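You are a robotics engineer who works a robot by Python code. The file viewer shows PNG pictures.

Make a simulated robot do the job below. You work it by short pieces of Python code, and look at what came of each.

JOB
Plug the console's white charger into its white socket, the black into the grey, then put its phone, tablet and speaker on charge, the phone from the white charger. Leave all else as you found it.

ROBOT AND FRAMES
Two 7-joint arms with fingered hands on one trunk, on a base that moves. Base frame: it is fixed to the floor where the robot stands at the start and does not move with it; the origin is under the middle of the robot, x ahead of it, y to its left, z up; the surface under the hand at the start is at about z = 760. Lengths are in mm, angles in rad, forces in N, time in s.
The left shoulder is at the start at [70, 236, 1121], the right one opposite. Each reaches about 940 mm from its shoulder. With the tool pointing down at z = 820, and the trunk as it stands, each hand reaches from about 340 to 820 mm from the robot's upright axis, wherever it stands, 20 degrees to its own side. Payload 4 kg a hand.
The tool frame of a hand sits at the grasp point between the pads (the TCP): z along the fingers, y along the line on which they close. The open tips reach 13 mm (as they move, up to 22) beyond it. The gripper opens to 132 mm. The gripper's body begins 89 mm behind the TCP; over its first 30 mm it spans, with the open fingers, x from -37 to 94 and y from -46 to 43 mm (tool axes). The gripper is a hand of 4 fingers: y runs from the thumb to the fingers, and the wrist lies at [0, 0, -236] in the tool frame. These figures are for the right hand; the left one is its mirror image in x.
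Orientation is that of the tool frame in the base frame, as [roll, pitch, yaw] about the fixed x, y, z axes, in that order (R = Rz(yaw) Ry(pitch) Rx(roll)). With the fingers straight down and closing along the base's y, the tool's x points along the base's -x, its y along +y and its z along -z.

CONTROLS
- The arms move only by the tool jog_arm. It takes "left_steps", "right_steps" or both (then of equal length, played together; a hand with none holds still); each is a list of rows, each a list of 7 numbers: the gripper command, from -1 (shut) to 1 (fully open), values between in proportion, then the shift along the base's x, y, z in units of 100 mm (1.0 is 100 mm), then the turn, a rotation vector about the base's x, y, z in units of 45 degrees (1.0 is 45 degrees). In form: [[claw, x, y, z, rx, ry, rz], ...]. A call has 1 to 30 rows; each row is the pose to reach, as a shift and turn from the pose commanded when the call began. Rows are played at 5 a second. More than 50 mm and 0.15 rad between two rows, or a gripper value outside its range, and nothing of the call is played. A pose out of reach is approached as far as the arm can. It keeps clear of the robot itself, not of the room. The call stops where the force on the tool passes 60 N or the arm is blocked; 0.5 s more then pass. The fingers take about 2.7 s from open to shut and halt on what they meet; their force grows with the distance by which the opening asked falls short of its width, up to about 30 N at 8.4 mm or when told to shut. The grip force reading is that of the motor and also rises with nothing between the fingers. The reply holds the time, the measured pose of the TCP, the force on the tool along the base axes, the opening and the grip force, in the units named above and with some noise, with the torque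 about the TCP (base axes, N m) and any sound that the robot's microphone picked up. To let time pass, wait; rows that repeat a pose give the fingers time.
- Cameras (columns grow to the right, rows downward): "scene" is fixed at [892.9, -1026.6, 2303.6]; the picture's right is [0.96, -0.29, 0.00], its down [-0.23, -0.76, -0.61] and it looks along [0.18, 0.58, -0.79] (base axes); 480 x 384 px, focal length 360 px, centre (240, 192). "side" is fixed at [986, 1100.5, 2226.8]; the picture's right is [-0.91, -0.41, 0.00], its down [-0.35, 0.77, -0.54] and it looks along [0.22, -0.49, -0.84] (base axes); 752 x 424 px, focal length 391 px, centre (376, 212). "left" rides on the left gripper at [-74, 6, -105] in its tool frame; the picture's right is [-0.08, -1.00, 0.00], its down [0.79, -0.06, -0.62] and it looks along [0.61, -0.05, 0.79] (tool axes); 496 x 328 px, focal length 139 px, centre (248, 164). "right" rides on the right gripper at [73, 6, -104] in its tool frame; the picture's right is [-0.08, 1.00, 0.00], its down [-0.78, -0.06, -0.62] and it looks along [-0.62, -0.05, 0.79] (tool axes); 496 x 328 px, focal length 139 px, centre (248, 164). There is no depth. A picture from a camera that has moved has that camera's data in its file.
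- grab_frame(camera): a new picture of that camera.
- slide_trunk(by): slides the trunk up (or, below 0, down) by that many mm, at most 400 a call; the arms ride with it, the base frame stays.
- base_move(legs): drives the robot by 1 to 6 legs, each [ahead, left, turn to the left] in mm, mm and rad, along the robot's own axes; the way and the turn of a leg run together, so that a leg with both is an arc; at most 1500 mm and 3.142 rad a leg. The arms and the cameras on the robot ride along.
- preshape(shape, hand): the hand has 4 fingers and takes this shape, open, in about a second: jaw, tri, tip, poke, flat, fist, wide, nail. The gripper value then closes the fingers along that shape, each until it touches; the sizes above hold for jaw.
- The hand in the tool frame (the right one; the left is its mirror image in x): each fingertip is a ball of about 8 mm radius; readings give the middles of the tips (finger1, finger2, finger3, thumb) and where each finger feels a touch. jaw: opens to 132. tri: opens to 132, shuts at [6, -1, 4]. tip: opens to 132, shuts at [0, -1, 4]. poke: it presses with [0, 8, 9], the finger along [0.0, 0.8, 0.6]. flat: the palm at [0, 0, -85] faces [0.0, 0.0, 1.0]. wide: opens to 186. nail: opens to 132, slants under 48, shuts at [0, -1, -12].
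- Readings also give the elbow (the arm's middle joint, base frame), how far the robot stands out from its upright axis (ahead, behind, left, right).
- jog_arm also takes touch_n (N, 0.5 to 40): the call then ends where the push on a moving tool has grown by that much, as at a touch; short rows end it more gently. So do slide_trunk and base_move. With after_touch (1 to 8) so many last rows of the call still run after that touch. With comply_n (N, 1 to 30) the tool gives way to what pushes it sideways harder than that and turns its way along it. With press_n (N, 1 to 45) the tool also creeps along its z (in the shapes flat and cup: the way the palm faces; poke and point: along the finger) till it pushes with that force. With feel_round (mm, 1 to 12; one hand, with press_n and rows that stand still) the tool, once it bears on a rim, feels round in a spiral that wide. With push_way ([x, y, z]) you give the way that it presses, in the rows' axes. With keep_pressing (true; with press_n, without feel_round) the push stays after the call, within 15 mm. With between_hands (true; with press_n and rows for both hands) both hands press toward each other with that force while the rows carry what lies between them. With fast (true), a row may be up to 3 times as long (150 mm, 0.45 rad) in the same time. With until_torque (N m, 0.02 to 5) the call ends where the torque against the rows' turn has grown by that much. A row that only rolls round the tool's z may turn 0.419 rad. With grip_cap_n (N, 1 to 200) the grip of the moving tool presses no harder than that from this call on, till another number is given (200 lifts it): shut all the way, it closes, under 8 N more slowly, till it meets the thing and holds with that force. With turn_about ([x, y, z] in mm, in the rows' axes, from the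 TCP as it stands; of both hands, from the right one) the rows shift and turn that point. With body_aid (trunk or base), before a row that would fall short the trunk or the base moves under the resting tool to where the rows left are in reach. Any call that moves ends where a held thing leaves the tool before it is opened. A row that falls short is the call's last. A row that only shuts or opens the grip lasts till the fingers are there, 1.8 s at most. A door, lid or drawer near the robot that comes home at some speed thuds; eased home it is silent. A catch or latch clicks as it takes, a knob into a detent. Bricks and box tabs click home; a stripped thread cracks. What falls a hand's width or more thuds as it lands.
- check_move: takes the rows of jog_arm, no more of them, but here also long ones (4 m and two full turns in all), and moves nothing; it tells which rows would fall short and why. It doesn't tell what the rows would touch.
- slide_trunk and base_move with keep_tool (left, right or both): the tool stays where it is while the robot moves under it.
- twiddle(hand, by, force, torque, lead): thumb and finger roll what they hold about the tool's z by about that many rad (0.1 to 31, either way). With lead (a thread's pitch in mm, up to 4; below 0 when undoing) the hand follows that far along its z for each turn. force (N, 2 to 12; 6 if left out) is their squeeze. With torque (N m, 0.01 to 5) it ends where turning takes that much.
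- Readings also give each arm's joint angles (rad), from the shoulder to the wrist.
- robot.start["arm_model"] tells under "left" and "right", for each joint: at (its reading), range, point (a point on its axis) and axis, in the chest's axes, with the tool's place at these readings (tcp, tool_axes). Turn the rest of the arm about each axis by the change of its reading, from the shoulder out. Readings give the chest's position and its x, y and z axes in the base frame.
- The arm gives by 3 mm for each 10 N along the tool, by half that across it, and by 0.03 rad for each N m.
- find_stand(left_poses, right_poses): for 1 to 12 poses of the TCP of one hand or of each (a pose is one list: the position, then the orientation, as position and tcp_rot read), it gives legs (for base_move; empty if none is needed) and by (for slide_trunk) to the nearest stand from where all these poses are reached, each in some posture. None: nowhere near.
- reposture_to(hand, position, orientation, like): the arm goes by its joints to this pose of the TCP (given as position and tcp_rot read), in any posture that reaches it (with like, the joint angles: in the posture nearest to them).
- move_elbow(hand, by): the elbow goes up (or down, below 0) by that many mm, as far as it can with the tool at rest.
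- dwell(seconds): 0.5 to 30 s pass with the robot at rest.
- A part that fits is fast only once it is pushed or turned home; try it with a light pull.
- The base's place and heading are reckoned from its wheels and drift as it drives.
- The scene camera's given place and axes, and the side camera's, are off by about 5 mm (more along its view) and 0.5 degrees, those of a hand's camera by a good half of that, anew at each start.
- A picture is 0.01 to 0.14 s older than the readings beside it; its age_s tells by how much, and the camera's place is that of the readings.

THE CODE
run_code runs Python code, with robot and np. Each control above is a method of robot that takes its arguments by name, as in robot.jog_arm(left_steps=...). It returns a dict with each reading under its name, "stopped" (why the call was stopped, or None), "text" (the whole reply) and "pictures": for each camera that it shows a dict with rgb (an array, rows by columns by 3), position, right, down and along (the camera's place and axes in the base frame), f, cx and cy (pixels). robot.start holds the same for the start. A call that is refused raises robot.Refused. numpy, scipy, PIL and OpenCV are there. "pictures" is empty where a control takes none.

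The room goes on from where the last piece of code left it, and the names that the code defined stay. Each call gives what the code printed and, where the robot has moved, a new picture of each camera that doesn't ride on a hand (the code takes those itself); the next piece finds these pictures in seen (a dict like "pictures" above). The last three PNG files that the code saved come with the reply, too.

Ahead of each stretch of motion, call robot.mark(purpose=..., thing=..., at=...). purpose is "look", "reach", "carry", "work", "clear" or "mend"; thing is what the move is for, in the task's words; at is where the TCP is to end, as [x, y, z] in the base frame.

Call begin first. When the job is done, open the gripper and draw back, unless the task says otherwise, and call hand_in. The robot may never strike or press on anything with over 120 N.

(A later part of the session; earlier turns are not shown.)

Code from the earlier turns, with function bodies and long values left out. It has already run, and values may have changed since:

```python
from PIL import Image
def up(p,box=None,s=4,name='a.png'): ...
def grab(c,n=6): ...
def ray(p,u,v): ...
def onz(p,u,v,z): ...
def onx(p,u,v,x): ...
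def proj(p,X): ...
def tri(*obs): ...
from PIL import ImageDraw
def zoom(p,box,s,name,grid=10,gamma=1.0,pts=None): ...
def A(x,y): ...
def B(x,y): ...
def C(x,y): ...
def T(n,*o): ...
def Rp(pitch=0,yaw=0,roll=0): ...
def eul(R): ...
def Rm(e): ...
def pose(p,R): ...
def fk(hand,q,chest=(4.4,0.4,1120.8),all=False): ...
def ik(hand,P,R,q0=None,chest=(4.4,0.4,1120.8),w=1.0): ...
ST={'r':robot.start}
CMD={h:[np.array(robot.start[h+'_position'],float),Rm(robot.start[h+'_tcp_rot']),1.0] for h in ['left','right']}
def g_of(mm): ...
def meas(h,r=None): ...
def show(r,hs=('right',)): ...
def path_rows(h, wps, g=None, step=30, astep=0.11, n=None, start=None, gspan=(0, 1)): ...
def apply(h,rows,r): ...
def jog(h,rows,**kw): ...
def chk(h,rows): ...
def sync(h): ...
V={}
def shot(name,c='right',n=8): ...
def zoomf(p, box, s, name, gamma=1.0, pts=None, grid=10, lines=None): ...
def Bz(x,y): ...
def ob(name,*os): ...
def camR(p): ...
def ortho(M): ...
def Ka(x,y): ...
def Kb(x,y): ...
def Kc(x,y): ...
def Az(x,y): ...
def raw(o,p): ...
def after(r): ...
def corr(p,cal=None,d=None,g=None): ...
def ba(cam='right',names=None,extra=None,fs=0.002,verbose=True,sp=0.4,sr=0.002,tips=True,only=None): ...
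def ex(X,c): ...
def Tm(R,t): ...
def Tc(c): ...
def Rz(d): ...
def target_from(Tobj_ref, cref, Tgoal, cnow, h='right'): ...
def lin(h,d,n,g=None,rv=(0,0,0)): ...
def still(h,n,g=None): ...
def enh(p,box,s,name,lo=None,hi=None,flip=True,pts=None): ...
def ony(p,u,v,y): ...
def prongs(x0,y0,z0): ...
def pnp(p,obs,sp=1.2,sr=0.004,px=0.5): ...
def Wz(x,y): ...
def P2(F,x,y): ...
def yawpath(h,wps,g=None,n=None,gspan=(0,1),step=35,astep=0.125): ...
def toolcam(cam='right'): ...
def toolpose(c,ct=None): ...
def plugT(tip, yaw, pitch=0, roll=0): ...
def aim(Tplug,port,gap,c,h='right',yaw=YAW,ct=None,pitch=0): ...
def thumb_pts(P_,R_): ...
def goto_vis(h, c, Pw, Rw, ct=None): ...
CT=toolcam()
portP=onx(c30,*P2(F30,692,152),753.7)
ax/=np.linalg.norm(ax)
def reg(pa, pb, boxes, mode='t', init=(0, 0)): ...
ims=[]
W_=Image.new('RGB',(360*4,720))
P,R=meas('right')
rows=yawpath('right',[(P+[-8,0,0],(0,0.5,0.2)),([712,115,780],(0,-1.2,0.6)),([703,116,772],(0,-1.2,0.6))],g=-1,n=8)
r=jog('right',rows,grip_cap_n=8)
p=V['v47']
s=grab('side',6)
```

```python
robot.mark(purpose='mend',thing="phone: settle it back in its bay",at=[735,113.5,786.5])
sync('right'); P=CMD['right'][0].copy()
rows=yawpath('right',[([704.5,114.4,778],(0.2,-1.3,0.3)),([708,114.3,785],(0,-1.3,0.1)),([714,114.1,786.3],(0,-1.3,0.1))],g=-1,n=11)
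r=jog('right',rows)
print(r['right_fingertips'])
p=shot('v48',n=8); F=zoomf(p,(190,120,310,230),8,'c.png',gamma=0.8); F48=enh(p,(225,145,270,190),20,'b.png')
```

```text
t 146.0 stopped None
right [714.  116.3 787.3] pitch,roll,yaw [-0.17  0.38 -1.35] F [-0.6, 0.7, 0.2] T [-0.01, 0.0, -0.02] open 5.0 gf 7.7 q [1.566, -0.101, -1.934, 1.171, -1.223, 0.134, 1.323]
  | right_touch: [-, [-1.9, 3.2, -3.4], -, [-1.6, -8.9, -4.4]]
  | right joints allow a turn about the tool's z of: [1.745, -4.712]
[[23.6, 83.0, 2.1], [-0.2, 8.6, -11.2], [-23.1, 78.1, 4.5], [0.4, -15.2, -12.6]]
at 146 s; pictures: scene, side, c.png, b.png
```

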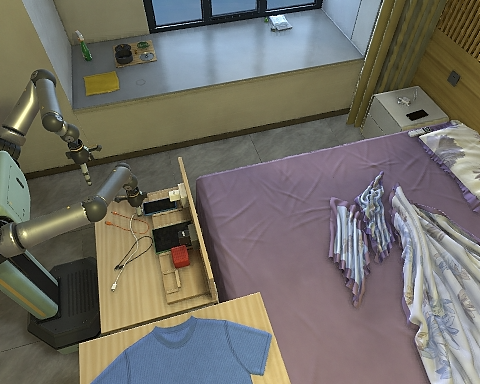

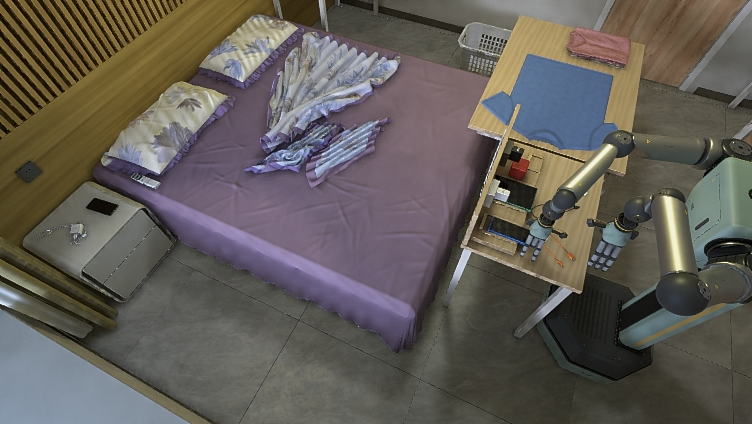

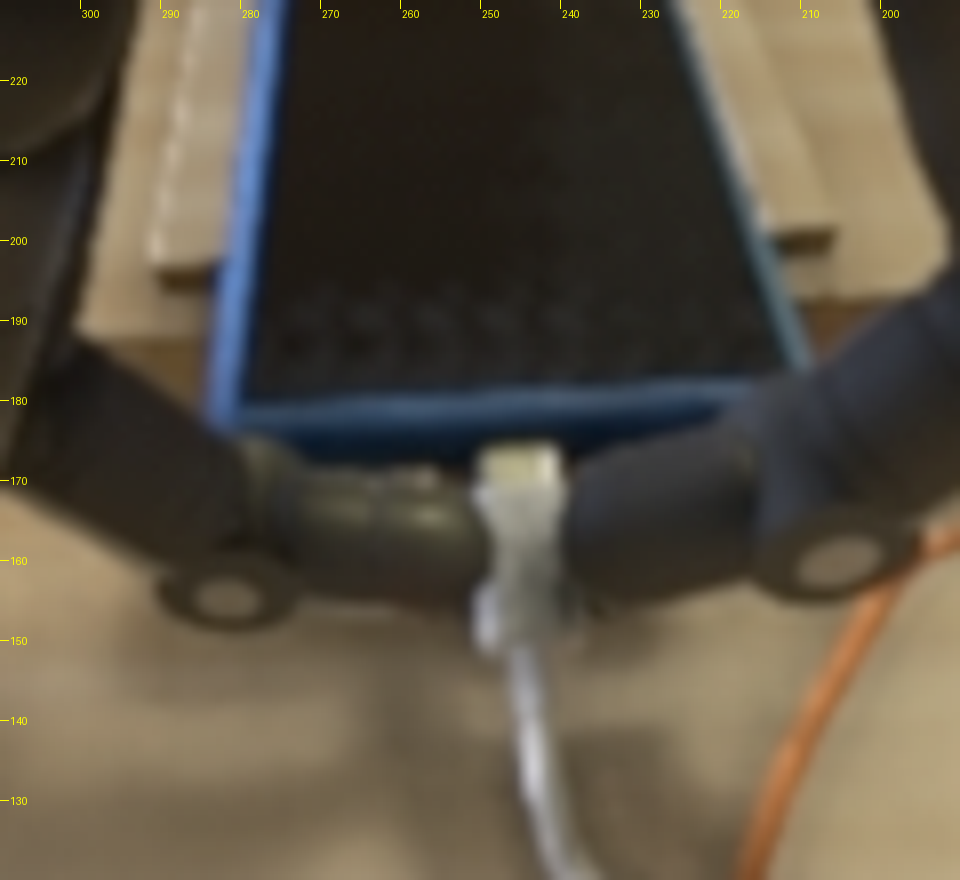

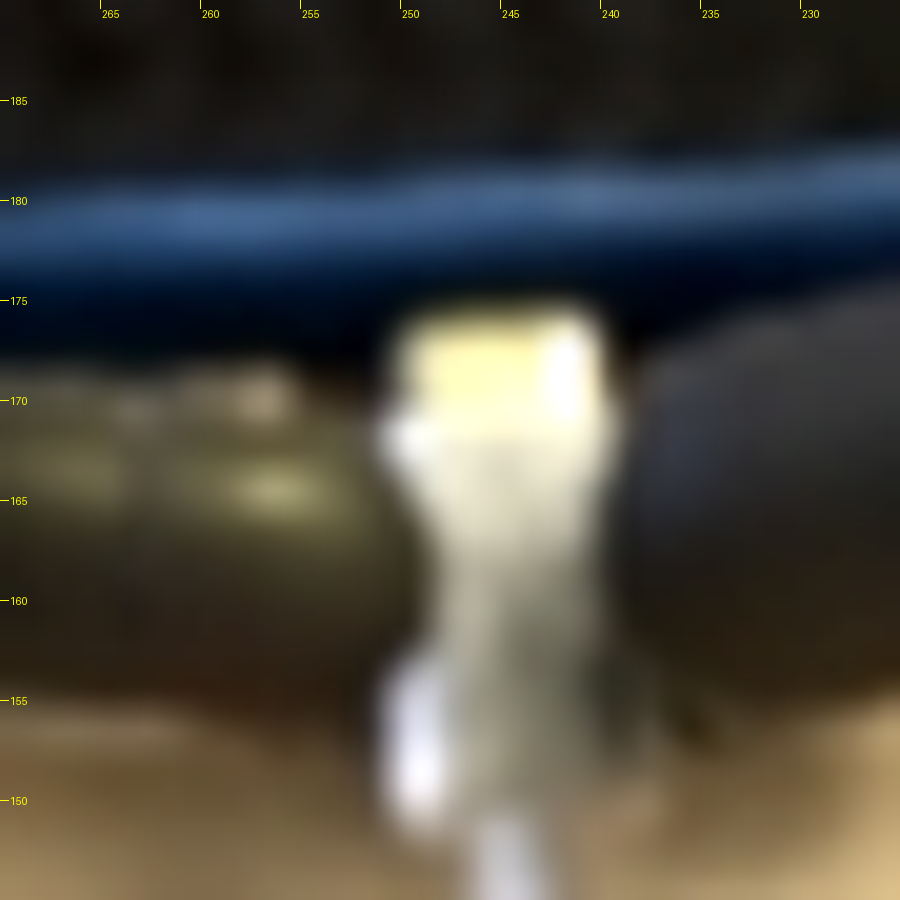

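```python
robot.mark(purpose='mend',thing="phone: slide it back to its stop",at=[737,113.5,787])
P=CMD['right'][0].copy(); print(P)
rows=yawpath('right',[(P+[25,-1.6,0.3],(0,2.5,0.1))],g=-1,n=8)
r=jog('right',rows,touch_n=2.2)
print(r['right_fingertips'])
p=shot('v49',n=8); F=zoomf(p,(190,120,310,230),8,'c.png',gamma=0.8); F49=enh(p,(225,145,270,190),20,'b.png')
```

```text
[714.  114.1 786.3]
t 148.2 stopped stopped in row 8 (right hand): the force on the tool changed by as much as was asked; the commanded pose now lies on the row's line, as far along as the tool got
right [735.8 114.  786.6] pitch,roll,yaw [-0.06  0.26  1.75] F [0.5, -0.9, -0.1] T [-0.02, 0.0, -0.05] open 5.0 gf 8.0 q [1.567, -0.143, -1.969, 1.052, -1.215, 0.19, 1.199]
  | right_touch: [-, [2.5, 3.4, -4.0], -, [-1.8, -9.6, -3.7]]
  | right joints allow a turn about the tool's z of: [1.92, -4.538]
  | stopped in row 8 (right hand): the force on the tool changed by as much as was asked; the commanded pose now lies on the row's line, as far along as the tool got
[[23.6, 83.0, 2.1], [-0.2, 8.6, -11.2], [-23.1, 78.1, 4.5], [0.4, -15.2, -12.6]]
at 148 s; pictures: scene, side, c.png, b.png
```

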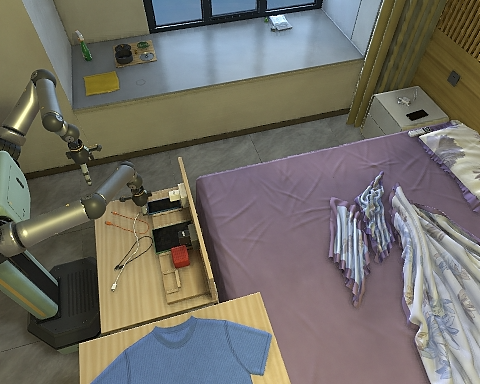

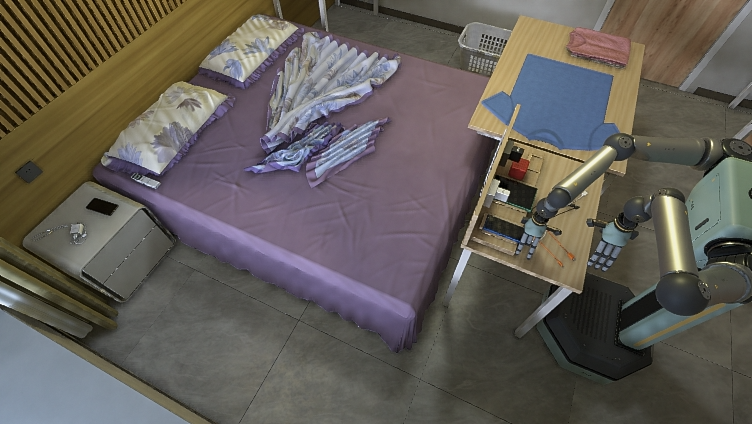

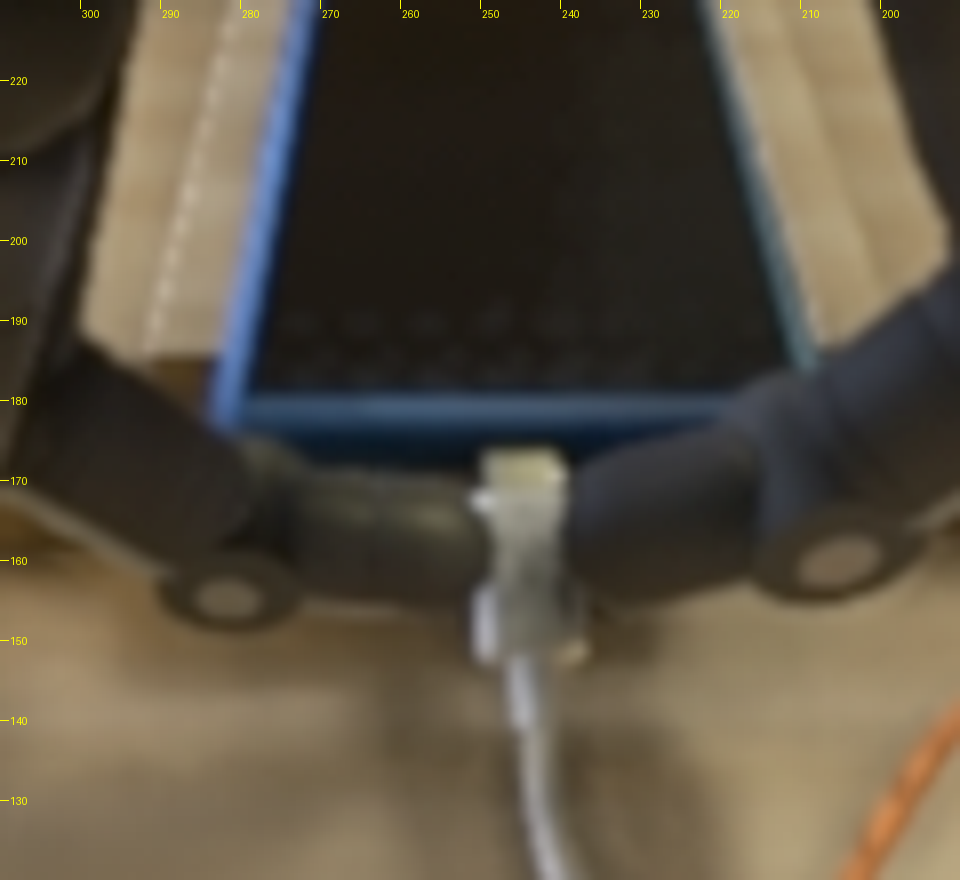

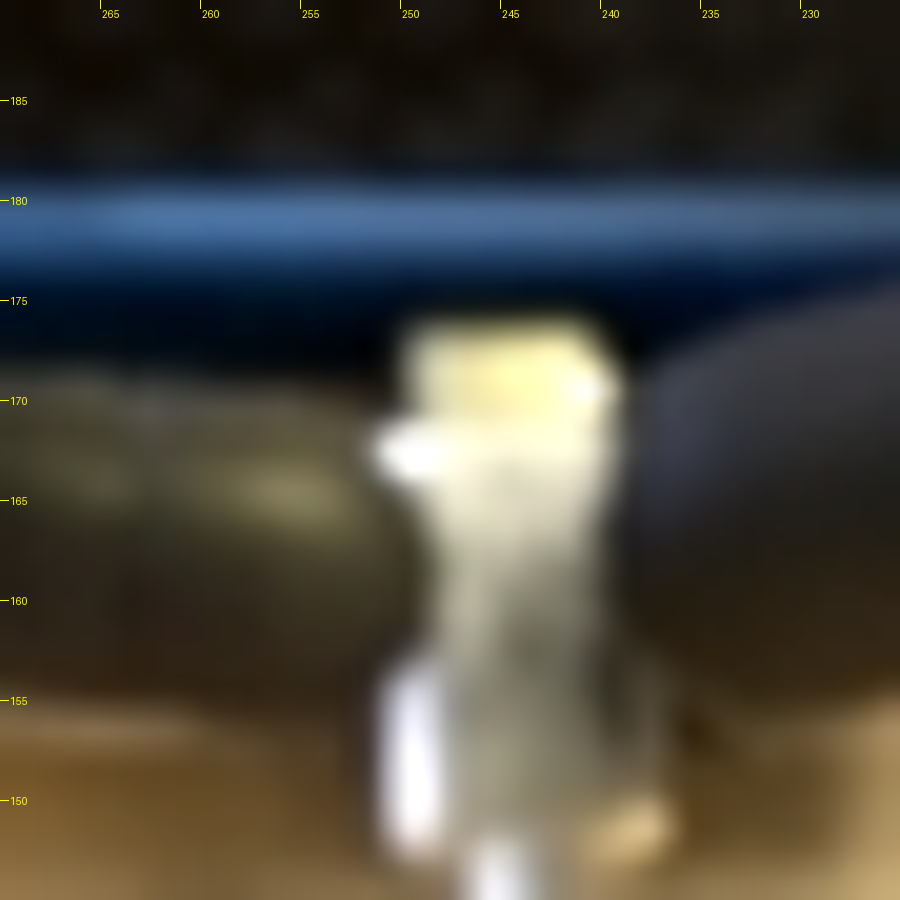

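```python
robot.mark(purpose='mend',thing="white cable's small plug: lay it down for a firmer grip",at=[705,116,759])
r=jog('right',lin('right',[-6,0,0.8],4,-1))
p=shot('v50',n=8); F=zoomf(p,(190,120,310,230),8,'c.png',gamma=0.8)
```

```text
t 149.4 stopped None
right [730.3 114.2 788.5] pitch,roll,yaw [-0.06  0.21  2.33] F [-0.7, -0.4, -0.9] T [0.01, 0.0, -0.03] open 5.0 gf 8.2 q [1.571, -0.127, -1.96, 1.091, -1.216, 0.176, 1.211]
  | right_touch: [-, [-0.2, 4.7, -2.9], -, [-0.9, -8.8, -4.1]]
  | right joints allow a turn about the tool's z of: [1.92, -4.712]
at 149 s; pictures: scene, side, c.png
```

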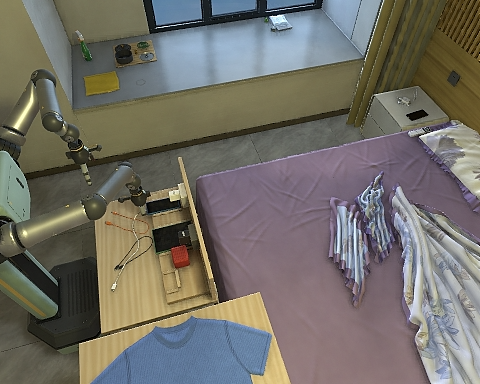

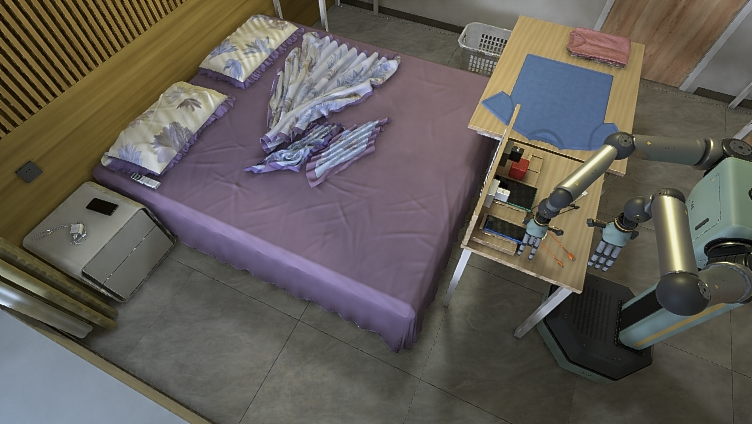

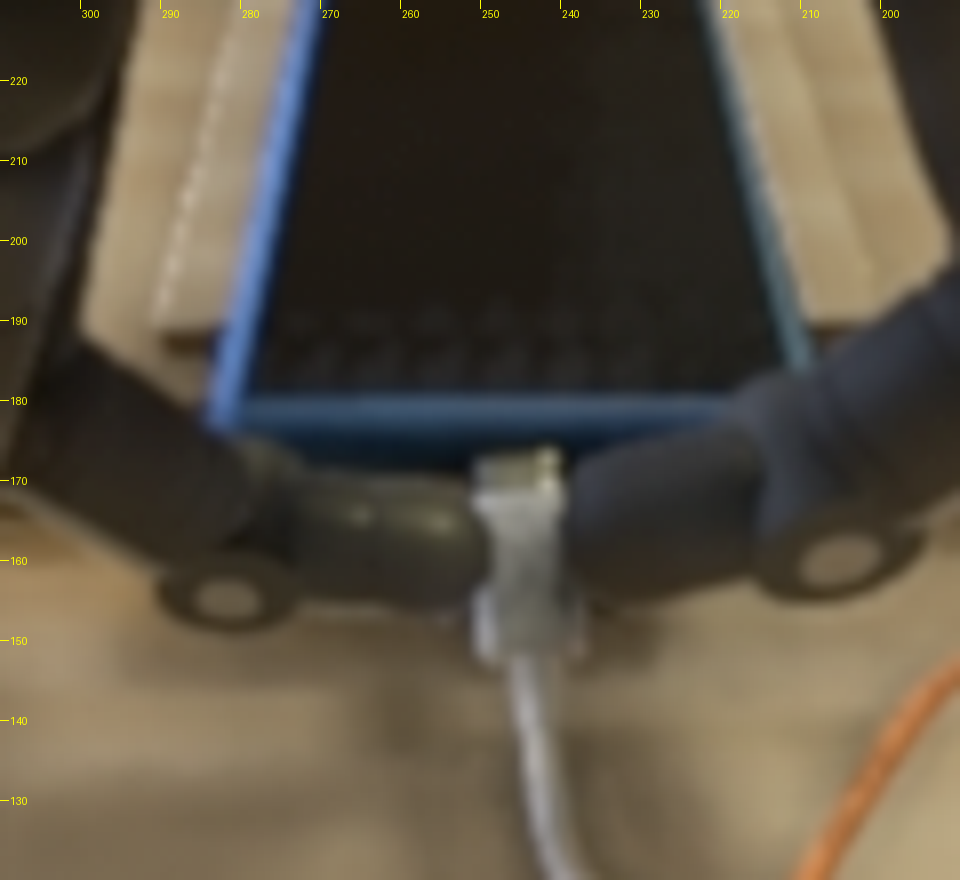

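```python
robot.mark(purpose='work',thing="white cable's small plug into the phone",at=[741,114,790])
rows=lin('right',[5,0,-0.6],6,-1,rv=(2.5,12,-0.8))
r=jog('right',rows,turn_about=[16,-3.5,6.5],grip_cap_n=18)
p=shot('v51',n=8); F=zoomf(p,(190,120,310,230),8,'a.png',gamma=0.8)
r=jog('right',still('right',8,-1),press_n=7,push_way=ax.tolist())
print(r['right_fingertips'])
p=shot('v52',n=8); F=zoomf(p,(190,120,310,230),8,'c.png',gamma=0.8); F52=enh(p,(225,145,270,190),20,'b.png')
```

```text
t 151.0 stopped None
right [735.4 114.1 790.8] pitch,roll,yaw [-11.88   2.89   1.09] F [-1.7, -3.2, 1.2] T [0.01, -0.06, -0.07] open 2.8 gf 17.4 q [1.532, -0.276, -2.066, 0.674, -1.3, 0.548, 0.962]
  | right_touch: [-, [0.0, 3.4, -3.2], -, [-3.1, -8.4, -3.2]]
  | right joints allow a turn about the tool's z of: [2.269, -4.538]
t 152.7 stopped None
right [737.3 113.6 790.7] pitch,roll,yaw [-11.93   2.89   1.08] F [-7.3, -3.2, 1.4] T [-0.01, -0.04, -0.06] open 2.4 gf 18.2 q [1.529, -0.293, -2.087, 0.641, -1.302, 0.572, 0.951]
  | left_mean force: [0.16, -0.15, 0.15]
  | right_mean force: [-5.51, -2.87, 1.19]
  | right_touch: [-, [-0.2, 2.9, -2.8], -, [-2.9, -8.9, -2.6]]
  | right joints allow a turn about the tool's z of: [2.269, -4.538]
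[[23.0, 87.0, 0.1], [0.1, 9.0, -9.9], [-23.1, 78.1, 4.5], [0.1, -15.5, -12.6]]
at 153 s; pictures: scene, side, a.png, c.png, b.png
```

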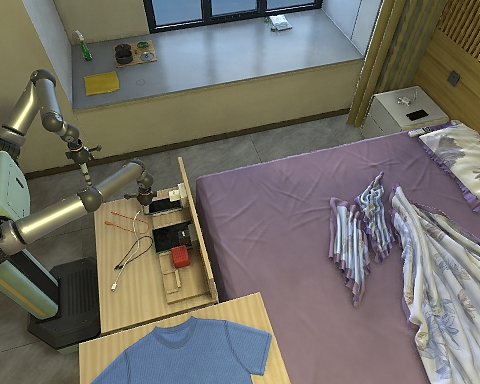

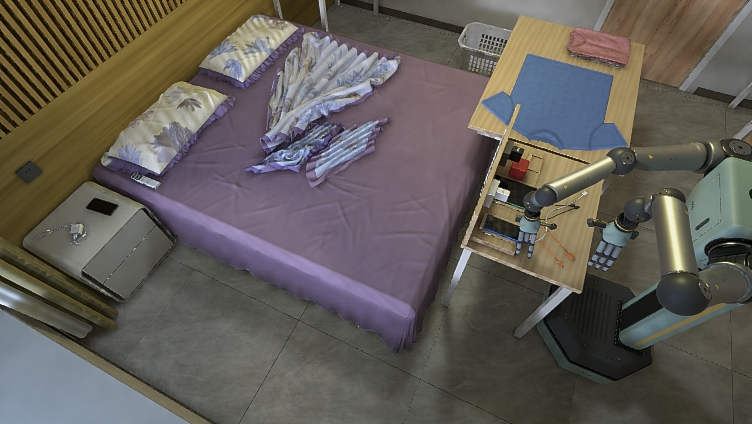

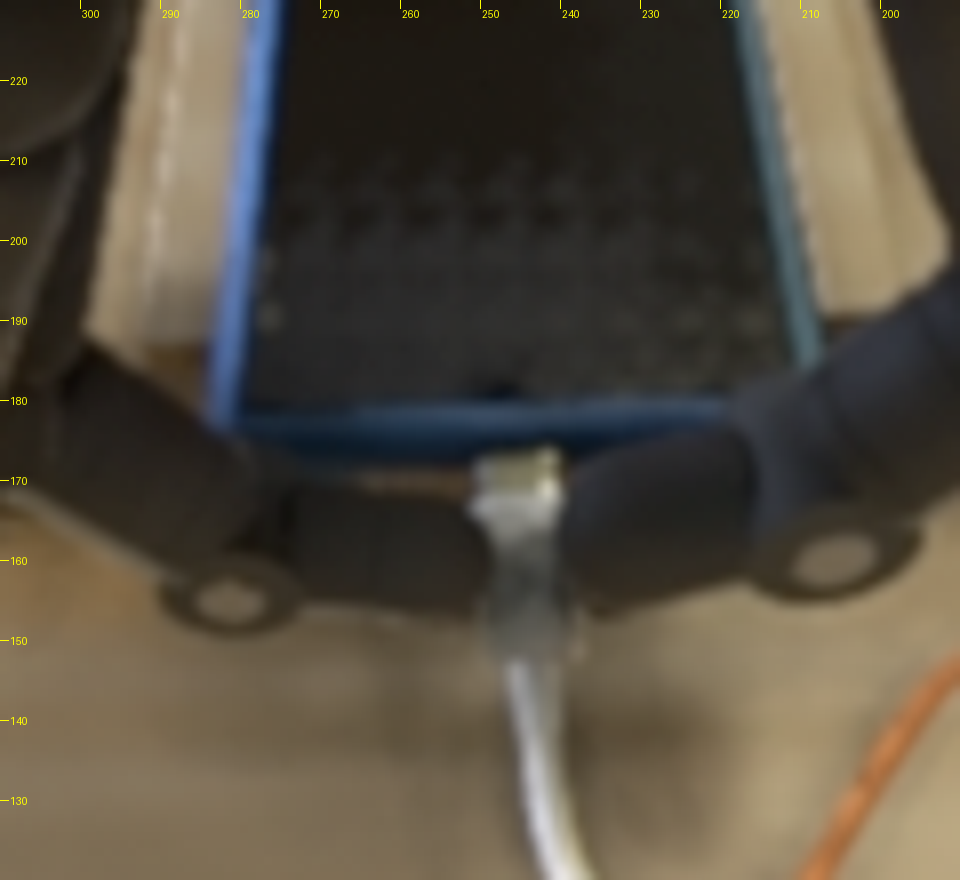

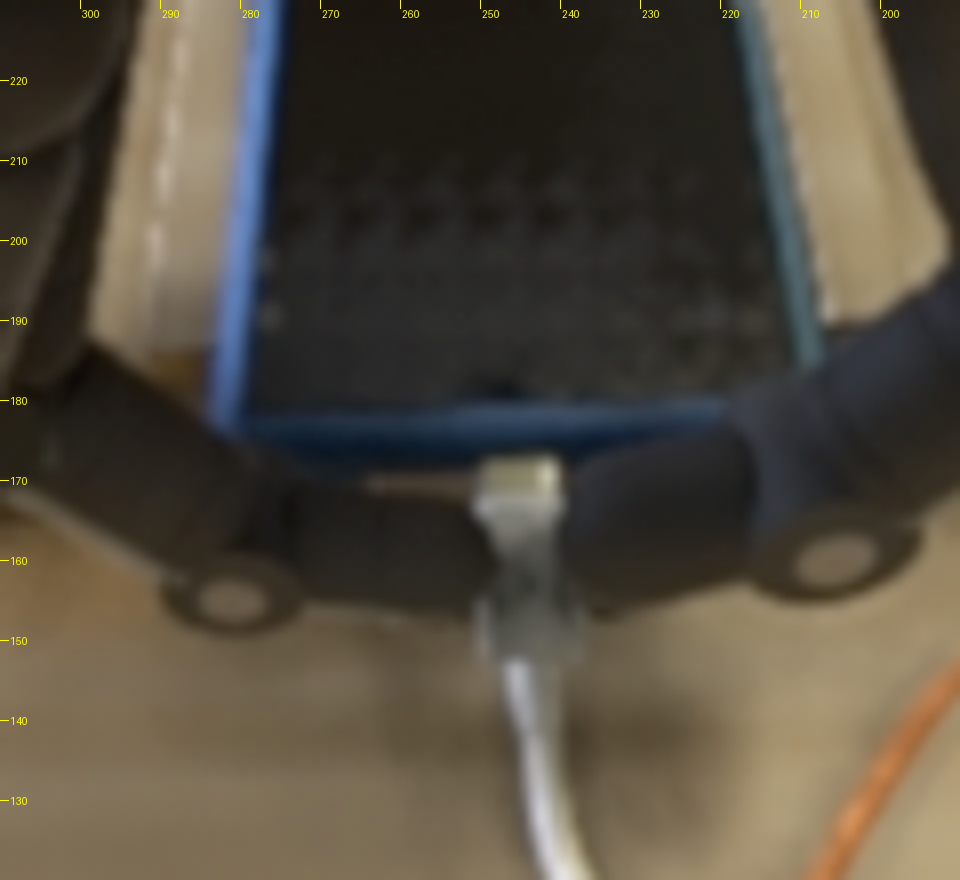

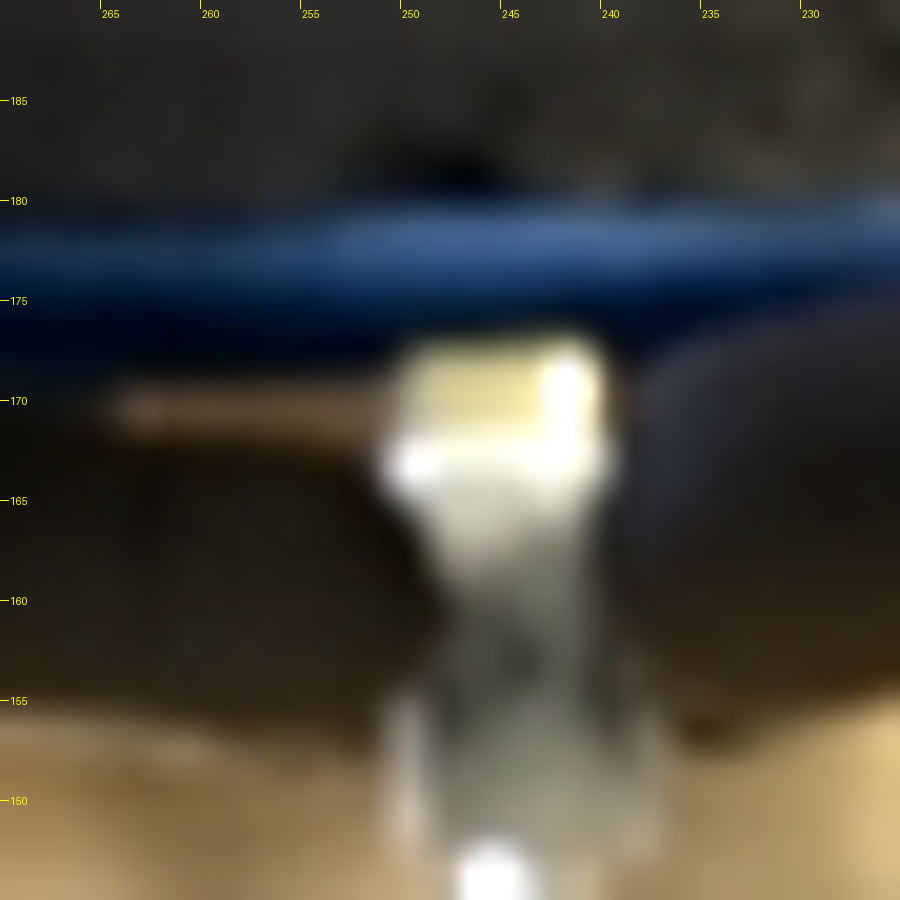

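```python
rows=lin('right',[0,-1.3,0.5],4,-1,rv=(0,0,-1.0)); rows+=[rows[-1]]*5
r=jog('right',rows,press_n=8,push_way=ax.tolist(),turn_about=[16,-3.5,3])
print(r['right_fingertips'])
p=shot('v53',n=8); F=zoomf(p,(190,120,310,230),8,'c.png',gamma=0.8); F53=enh(p,(225,145,270,190),20,'b.png')
```

```text
t 154.7 stopped None
right [737.6 114.5 791.2] pitch,roll,yaw [-12.4    3.22   0.19] F [-7.7, -0.6, -0.2] T [0.01, -0.03, 0.04] open 2.4 gf 17.9 q [1.525, -0.297, -2.093, 0.623, -1.302, 0.585, 0.951]
  | left_mean force: [0.04, -0.41, 0.11]
  | right_mean force: [-6.69, -1.14, -1.16]
  | right_touch: [-, [-1.1, 4.2, -3.4], [-30.2, 77.2, 1.3], [-3.3, -9.1, -2.8]]
  | right joints allow a turn about the tool's z of: [2.269, -4.538]
[[23.0, 87.0, 0.1], [0.1, 9.0, -9.9], [-23.1, 78.1, 4.5], [0.1, -15.5, -12.6]]
at 155 s; pictures: scene, side, c.png, b.png
```

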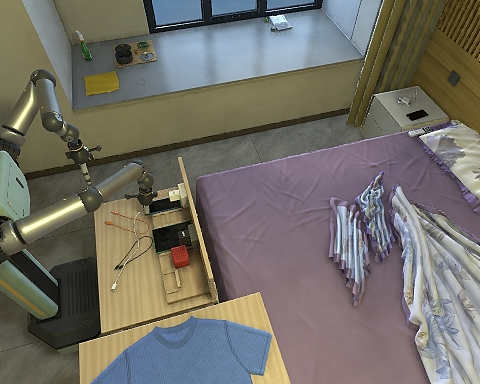

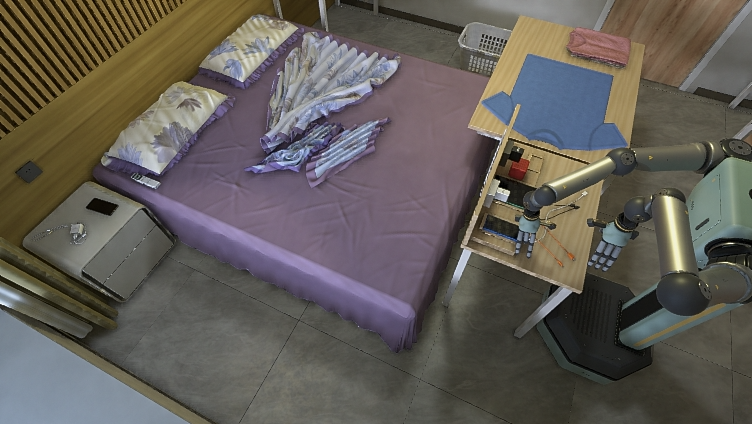

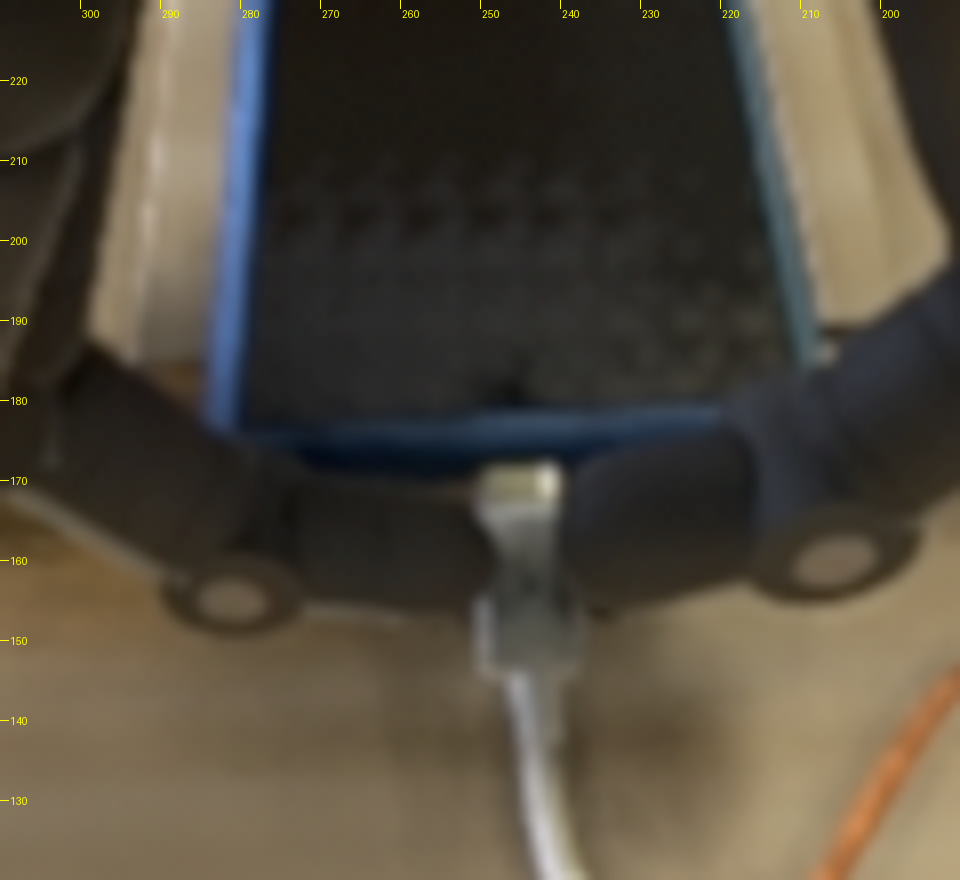

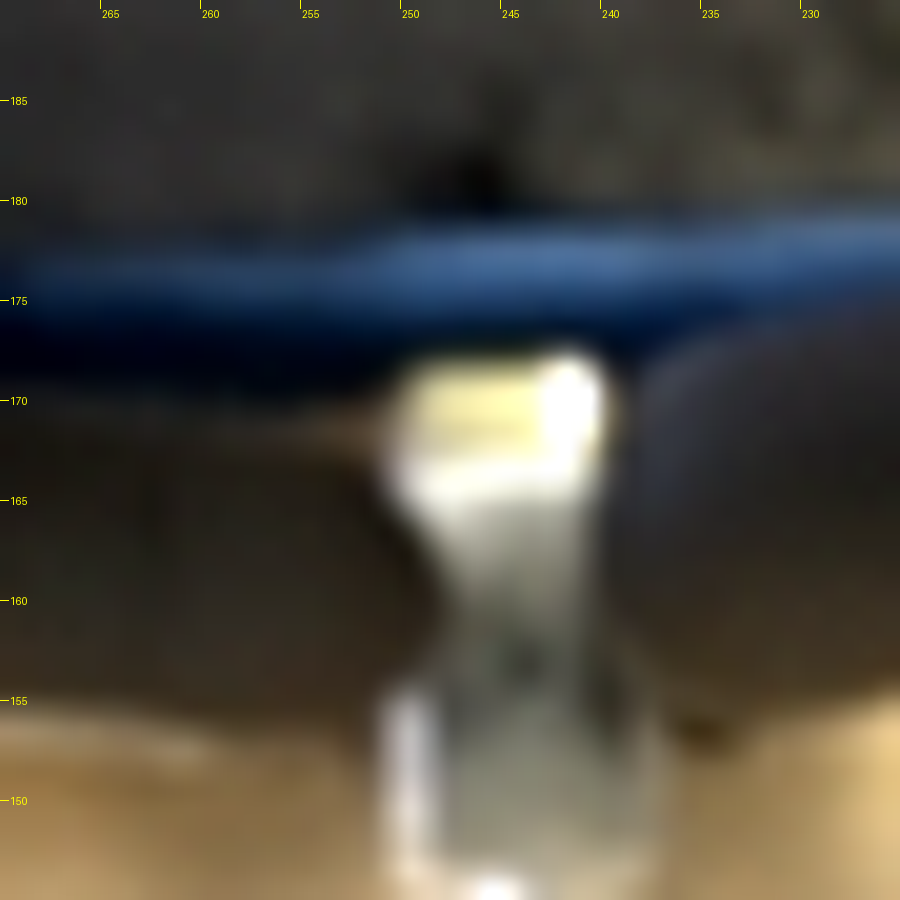

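```python
robot.mark(purpose='mend',thing="white cable's small plug: change to a pad grip",at=[733,114,800])
rows=lin('right',[-2.8,0,0],2,-1)
rows+=[[g_of(w),*rows[-1][1:]] for w in (10,15,20,24,24)]
r=jog('right',rows)
print(r['right_fingertips'])
p=shot('v54',n=8); F=zoomf(p,(190,100,310,210),8,'c.png',gamma=0.8)
```

```text
t 158.2 stopped None
right [736.9 113.7 791.4] pitch,roll,yaw [-12.05   3.17   0.22] F [0.6, -0.4, 0.2] T [-0.01, 0.0, 0.0] open 21.9 gf 0.2 q [1.555, -0.267, -2.103, 0.705, -1.264, 0.588, 1.012]
  | left_mean force: [0.04, 0.03, -0.05]
  | right_mean force: [-0.22, 0.21, 0.01]
  | right joints allow a turn about the tool's z of: [2.269, -4.538]
[[23.2, 101.8, -12.5], [0.1, 19.6, -10.5], [-23.0, 99.7, -9.9], [-1.1, -20.9, -12.9]]
at 158 s; pictures: scene, side, c.png
```

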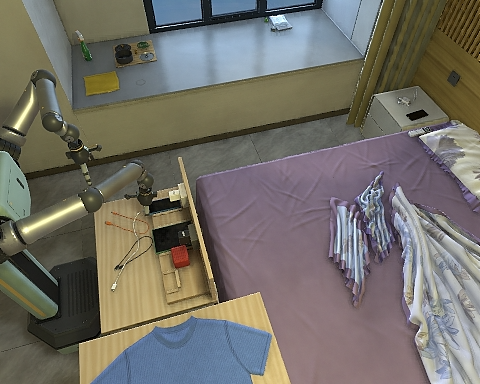

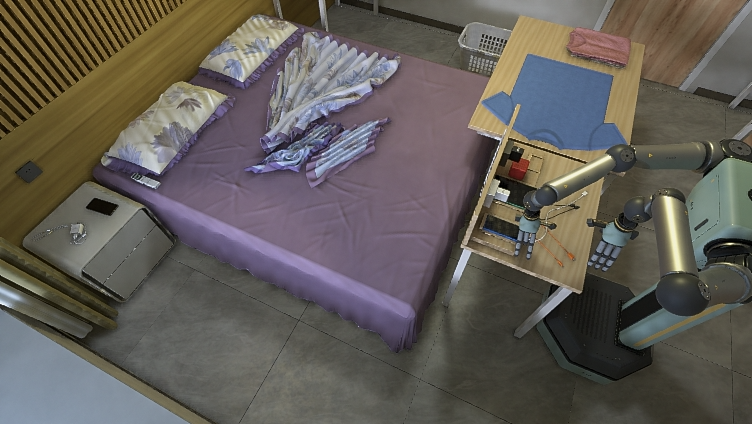

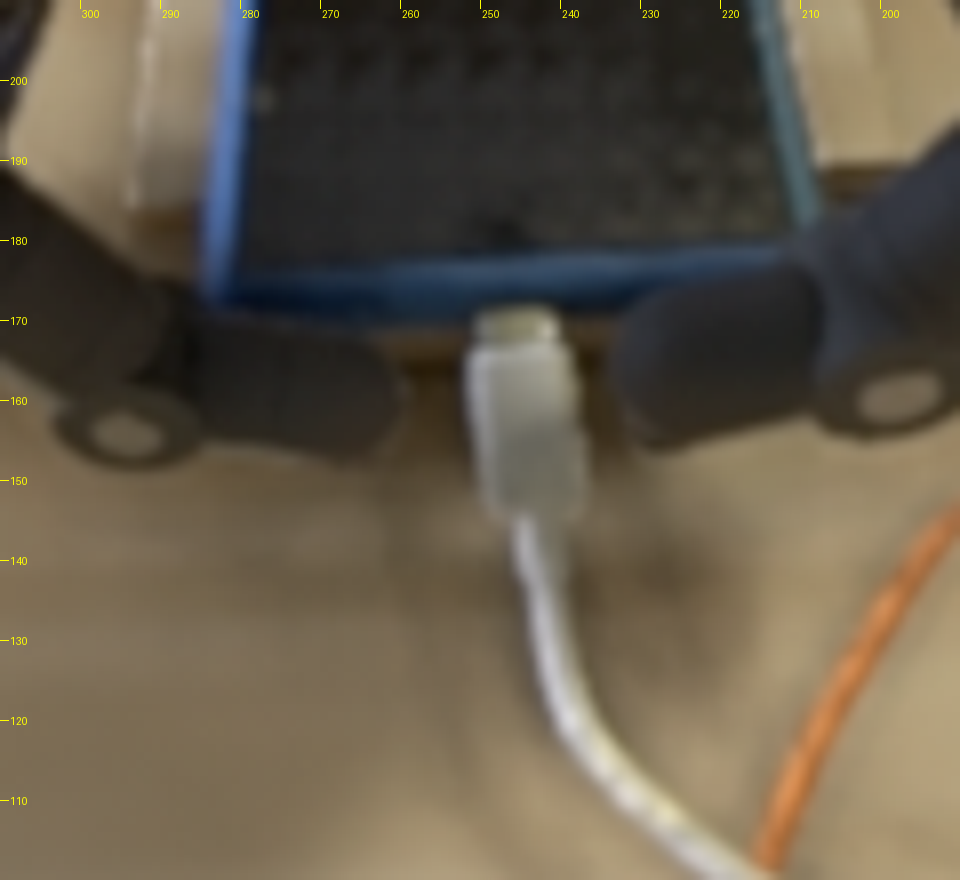

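```python
r=robot.preshape(shape='tip',hand='right'); ST['r']=r; show(r,('right',)); print(r['right_fingertips'])
sync('right'); CMD['right'][2]=1.0
robot.mark(purpose='reach',thing="white cable's small plug",at=[733,112.5,799])
rows=yawpath('right',[([732.5,112.5,799],(0,-1.2,0))],g=g_of(28),n=10)
rows+=[rows[-1]]
r=jog('right',rows); print(r['right_fingertips'])
p=shot('v55',n=8); F=zoomf(p,(190,100,310,210),8,'c.png',gamma=0.8)
Image.fromarray(p['rgb']).rotate(180).resize((992,656),Image.BICUBIC).save('a.png')
```

```text
t 159.1 stopped None
right [737.1 113.7 791.6] pitch,roll,yaw [-12.05   3.06   0.13] F [-0.4, 0.0, 0.0] T [0.0, -0.02, -0.01] open 127.1 gf 0.0 q [1.555, -0.269, -2.103, 0.705, -1.264, 0.588, 1.011]
[[23.2, 101.8, -12.5], [-0.3, 73.2, 5.3], [-23.0, 99.7, -9.9], [0.4, -72.9, 3.8]]
t 162.6 stopped None
right [732.  111.1 799.3] pitch,roll,yaw [-0.11  0.09 -1.18] F [-0.6, 0.8, 0.0] T [-0.04, -0.03, 0.0] open 27.3 gf 0.0 q [1.6, -0.12, -1.96, 1.108, -1.223, 0.197, 1.279]
  | right joints allow a turn about the tool's z of: [1.92, -4.712]
[[23.9, 102.8, -11.8], [-0.2, 21.5, 4.8], [-23.1, 99.6, -9.0], [-0.4, -23.6, 4.2]]
at 163 s; pictures: scene, side, c.png, a.png
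```

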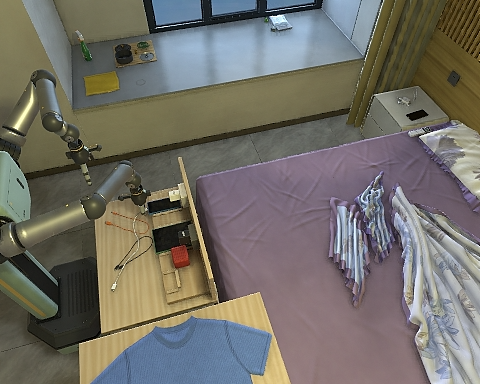

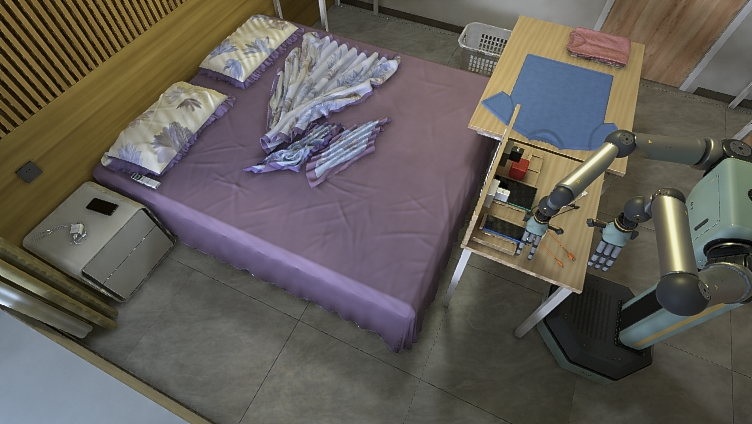

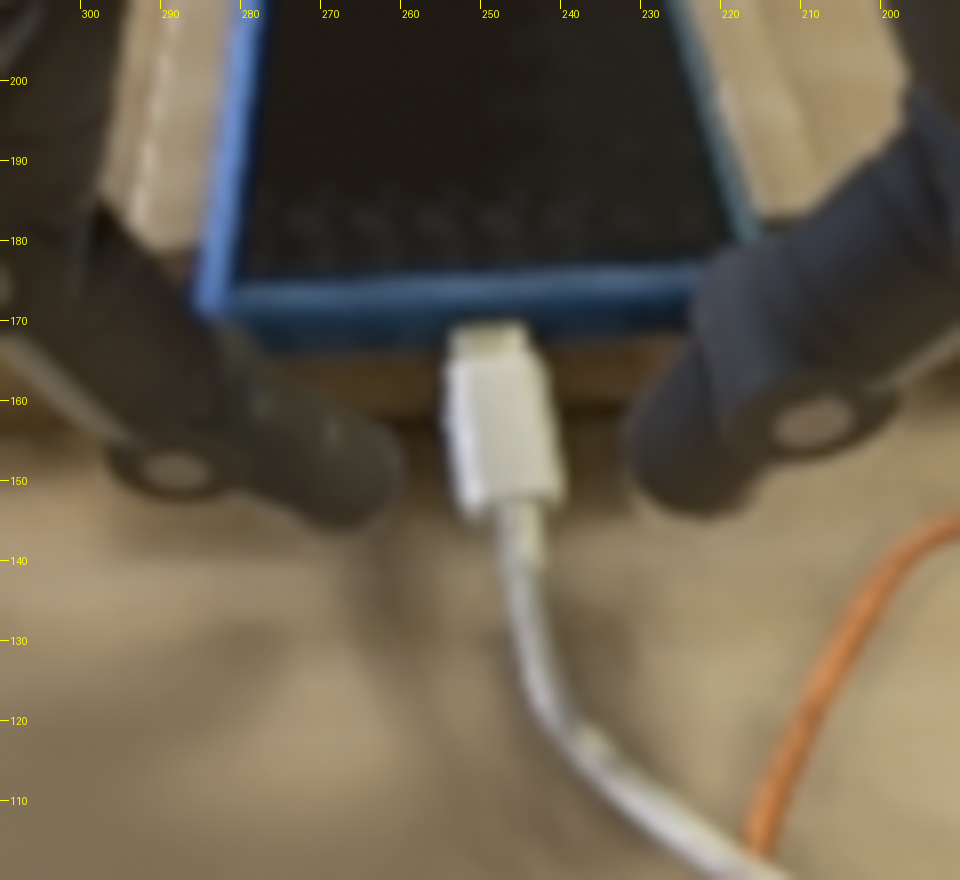

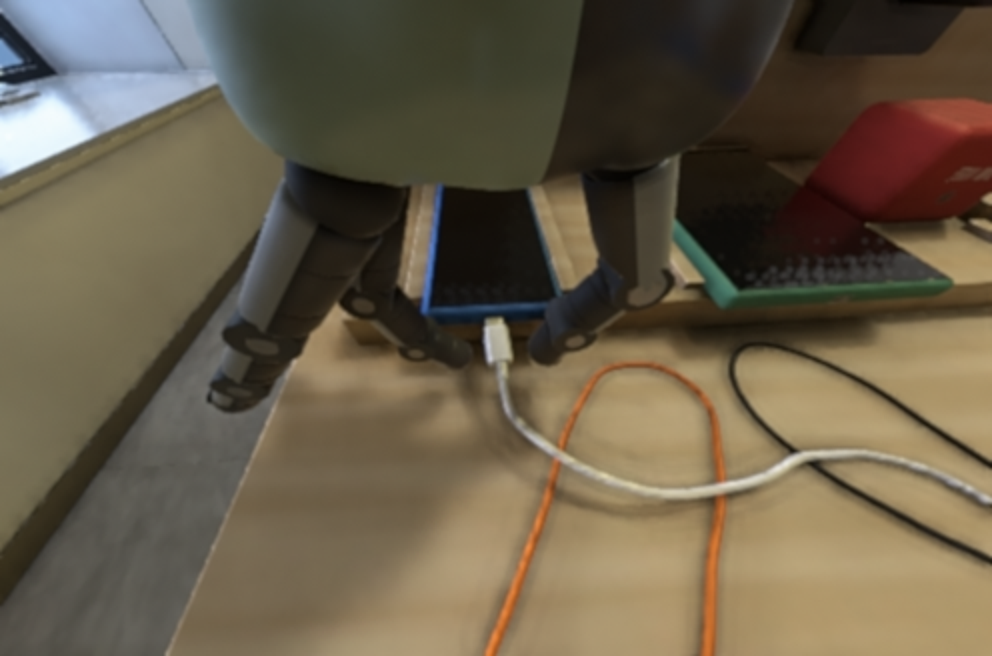

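```python
for nm,uv,z in [('tip',(248.7,169.4),3.5),('sh',(248.4,165.5),2.3),('rear',(245.6,147.8),1.6),('rear',(245.6,147.8),5.3)]:
    d=CT['along']+CT['right']*(uv[0]-248)/CT['f']+CT['down']*(uv[1]-164)/CT['f']; t=(z-CT['position'][2])/d[2]; print(nm,(CT['position']+t*d).round(1))
rows=[[g_of(w),*(np.array([3,0.2,-2.5])*f/100),0,0,0] for w,f in ((24,0.5),(20,1),(16,1))]+[[-1,0.03,0.002,-0.025,0,0,0]]*2
r=jog('right',rows,grip_cap_n=30); print(r['right_fingertips'])
p=shot('v56',n=8); F=zoomf(p,(190,100,310,210),8,'c.png',gamma=0.8)
```

```text
tip [-21.7  -1.2   3.5]
sh [-15.2  -1.1   2.3]
rear [ 7.  -2.2  1.6]
rear [ 4.8 -2.4  5.3]
t 164.6 stopped None
right [736.4 112.5 795.2] pitch,roll,yaw [-0.11  0.09 -1.18] F [-1.0, 0.0, -0.4] T [0.02, 0.0, -0.02] open 13.8 gf 29.9 q [1.595, -0.131, -1.967, 1.082, -1.22, 0.202, 1.267]
  | left_mean force: [0.07, -0.12, -0.28]
  | right_mean force: [-0.3, 0.1, -0.13]
  | right_touch: [-, [0.7, 4.6, 3.4], -, [0.2, -7.0, 2.8]]
  | right joints allow a turn about the tool's z of: [1.92, -4.712]
[[22.9, 87.3, -1.0], [0.6, 10.2, 2.5], [-22.8, 88.6, -0.7], [0.4, -13.2, 1.1]]
at 165 s; pictures: scene, side, c.png
```

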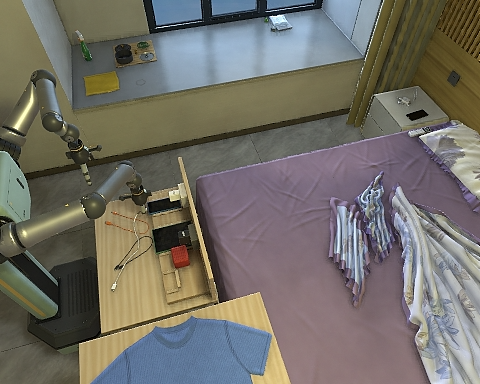

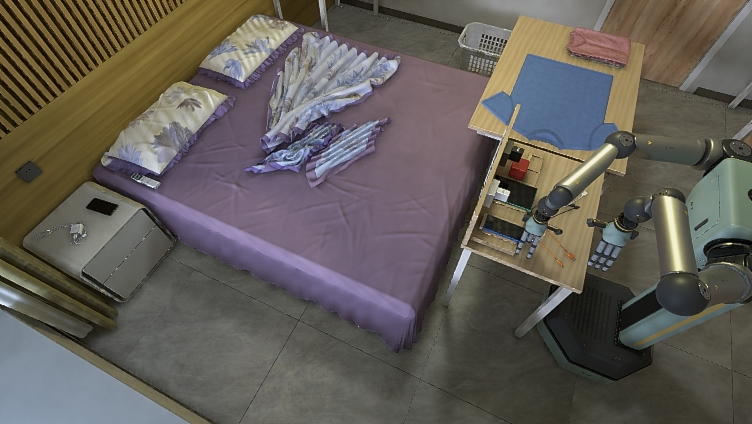

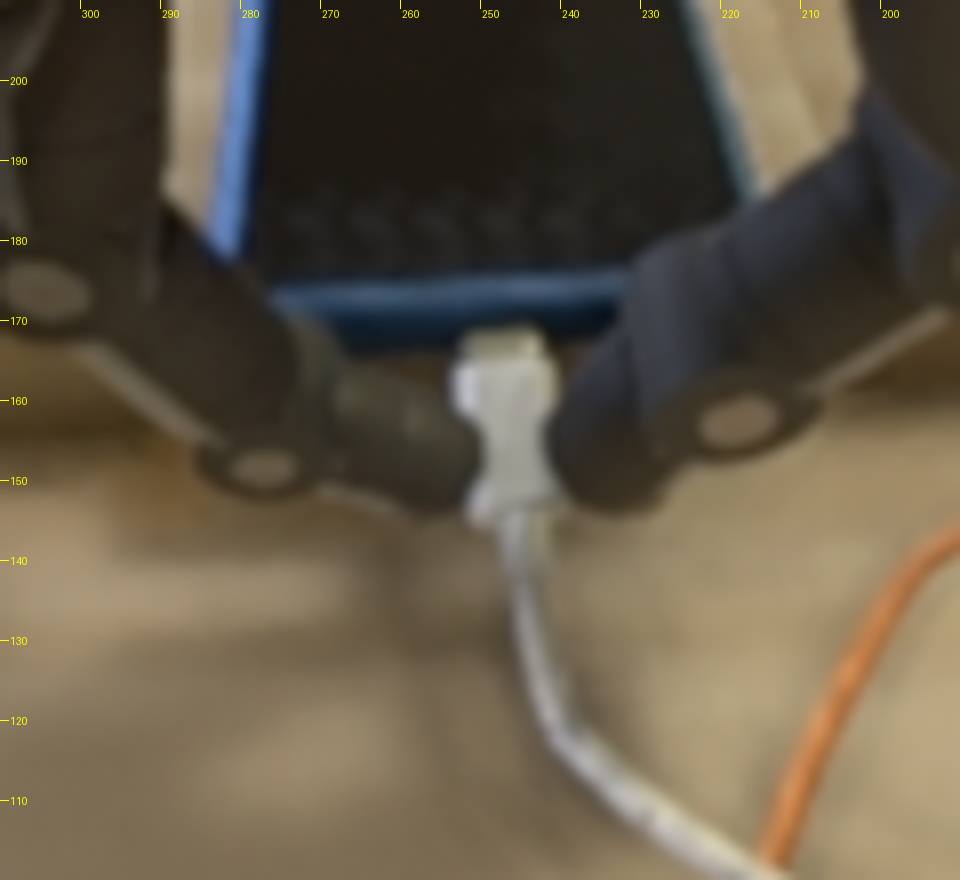

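```python
robot.mark(purpose='work',thing="white cable's small plug into the phone",at=[742,112,797])
rows=lin('right',[0,0,0],4,-1,rv=(0,6,-1.0)); rows+=[rows[-1]]*8
r=jog('right',rows,press_n=16,push_way=ax.tolist(),turn_about=[19,-1.5,-1]); print(r['right_fingertips'])
print([l for l in r['text'].split('\n') if 'heard' in l or 'sound' in l])
p=shot('v57',n=8); F=zoomf(p,(190,100,310,210),8,'c.png',gamma=0.8)
```

```text
t 167.2 stopped None
right [743.  112.9 798.5] pitch,roll,yaw [-6.47  0.03 -2.04] F [-15.1, -3.0, 2.6] T [0.01, 0.07, -0.03] open 13.8 gf 30.1 q [1.573, -0.241, -2.032, 0.801, -1.279, 0.417, 1.114]
  | left_mean force: [-0.17, 0.29, -0.01]
  | right_mean force: [-13.34, -2.87, 0.93]
  | right_touch: [-, [-0.2, 5.5, 2.6], -, [-0.5, -7.1, 2.0]]
  | right joints allow a turn about the tool's z of: [2.094, -4.538]
  | heard: snap
[[22.6, 77.9, 5.3], [-0.2, 9.1, 2.6], [-22.7, 88.1, 0.4], [0.4, -13.2, 1.1]]
['heard: snap']
at 167 s; pictures: scene, side, c.png
```

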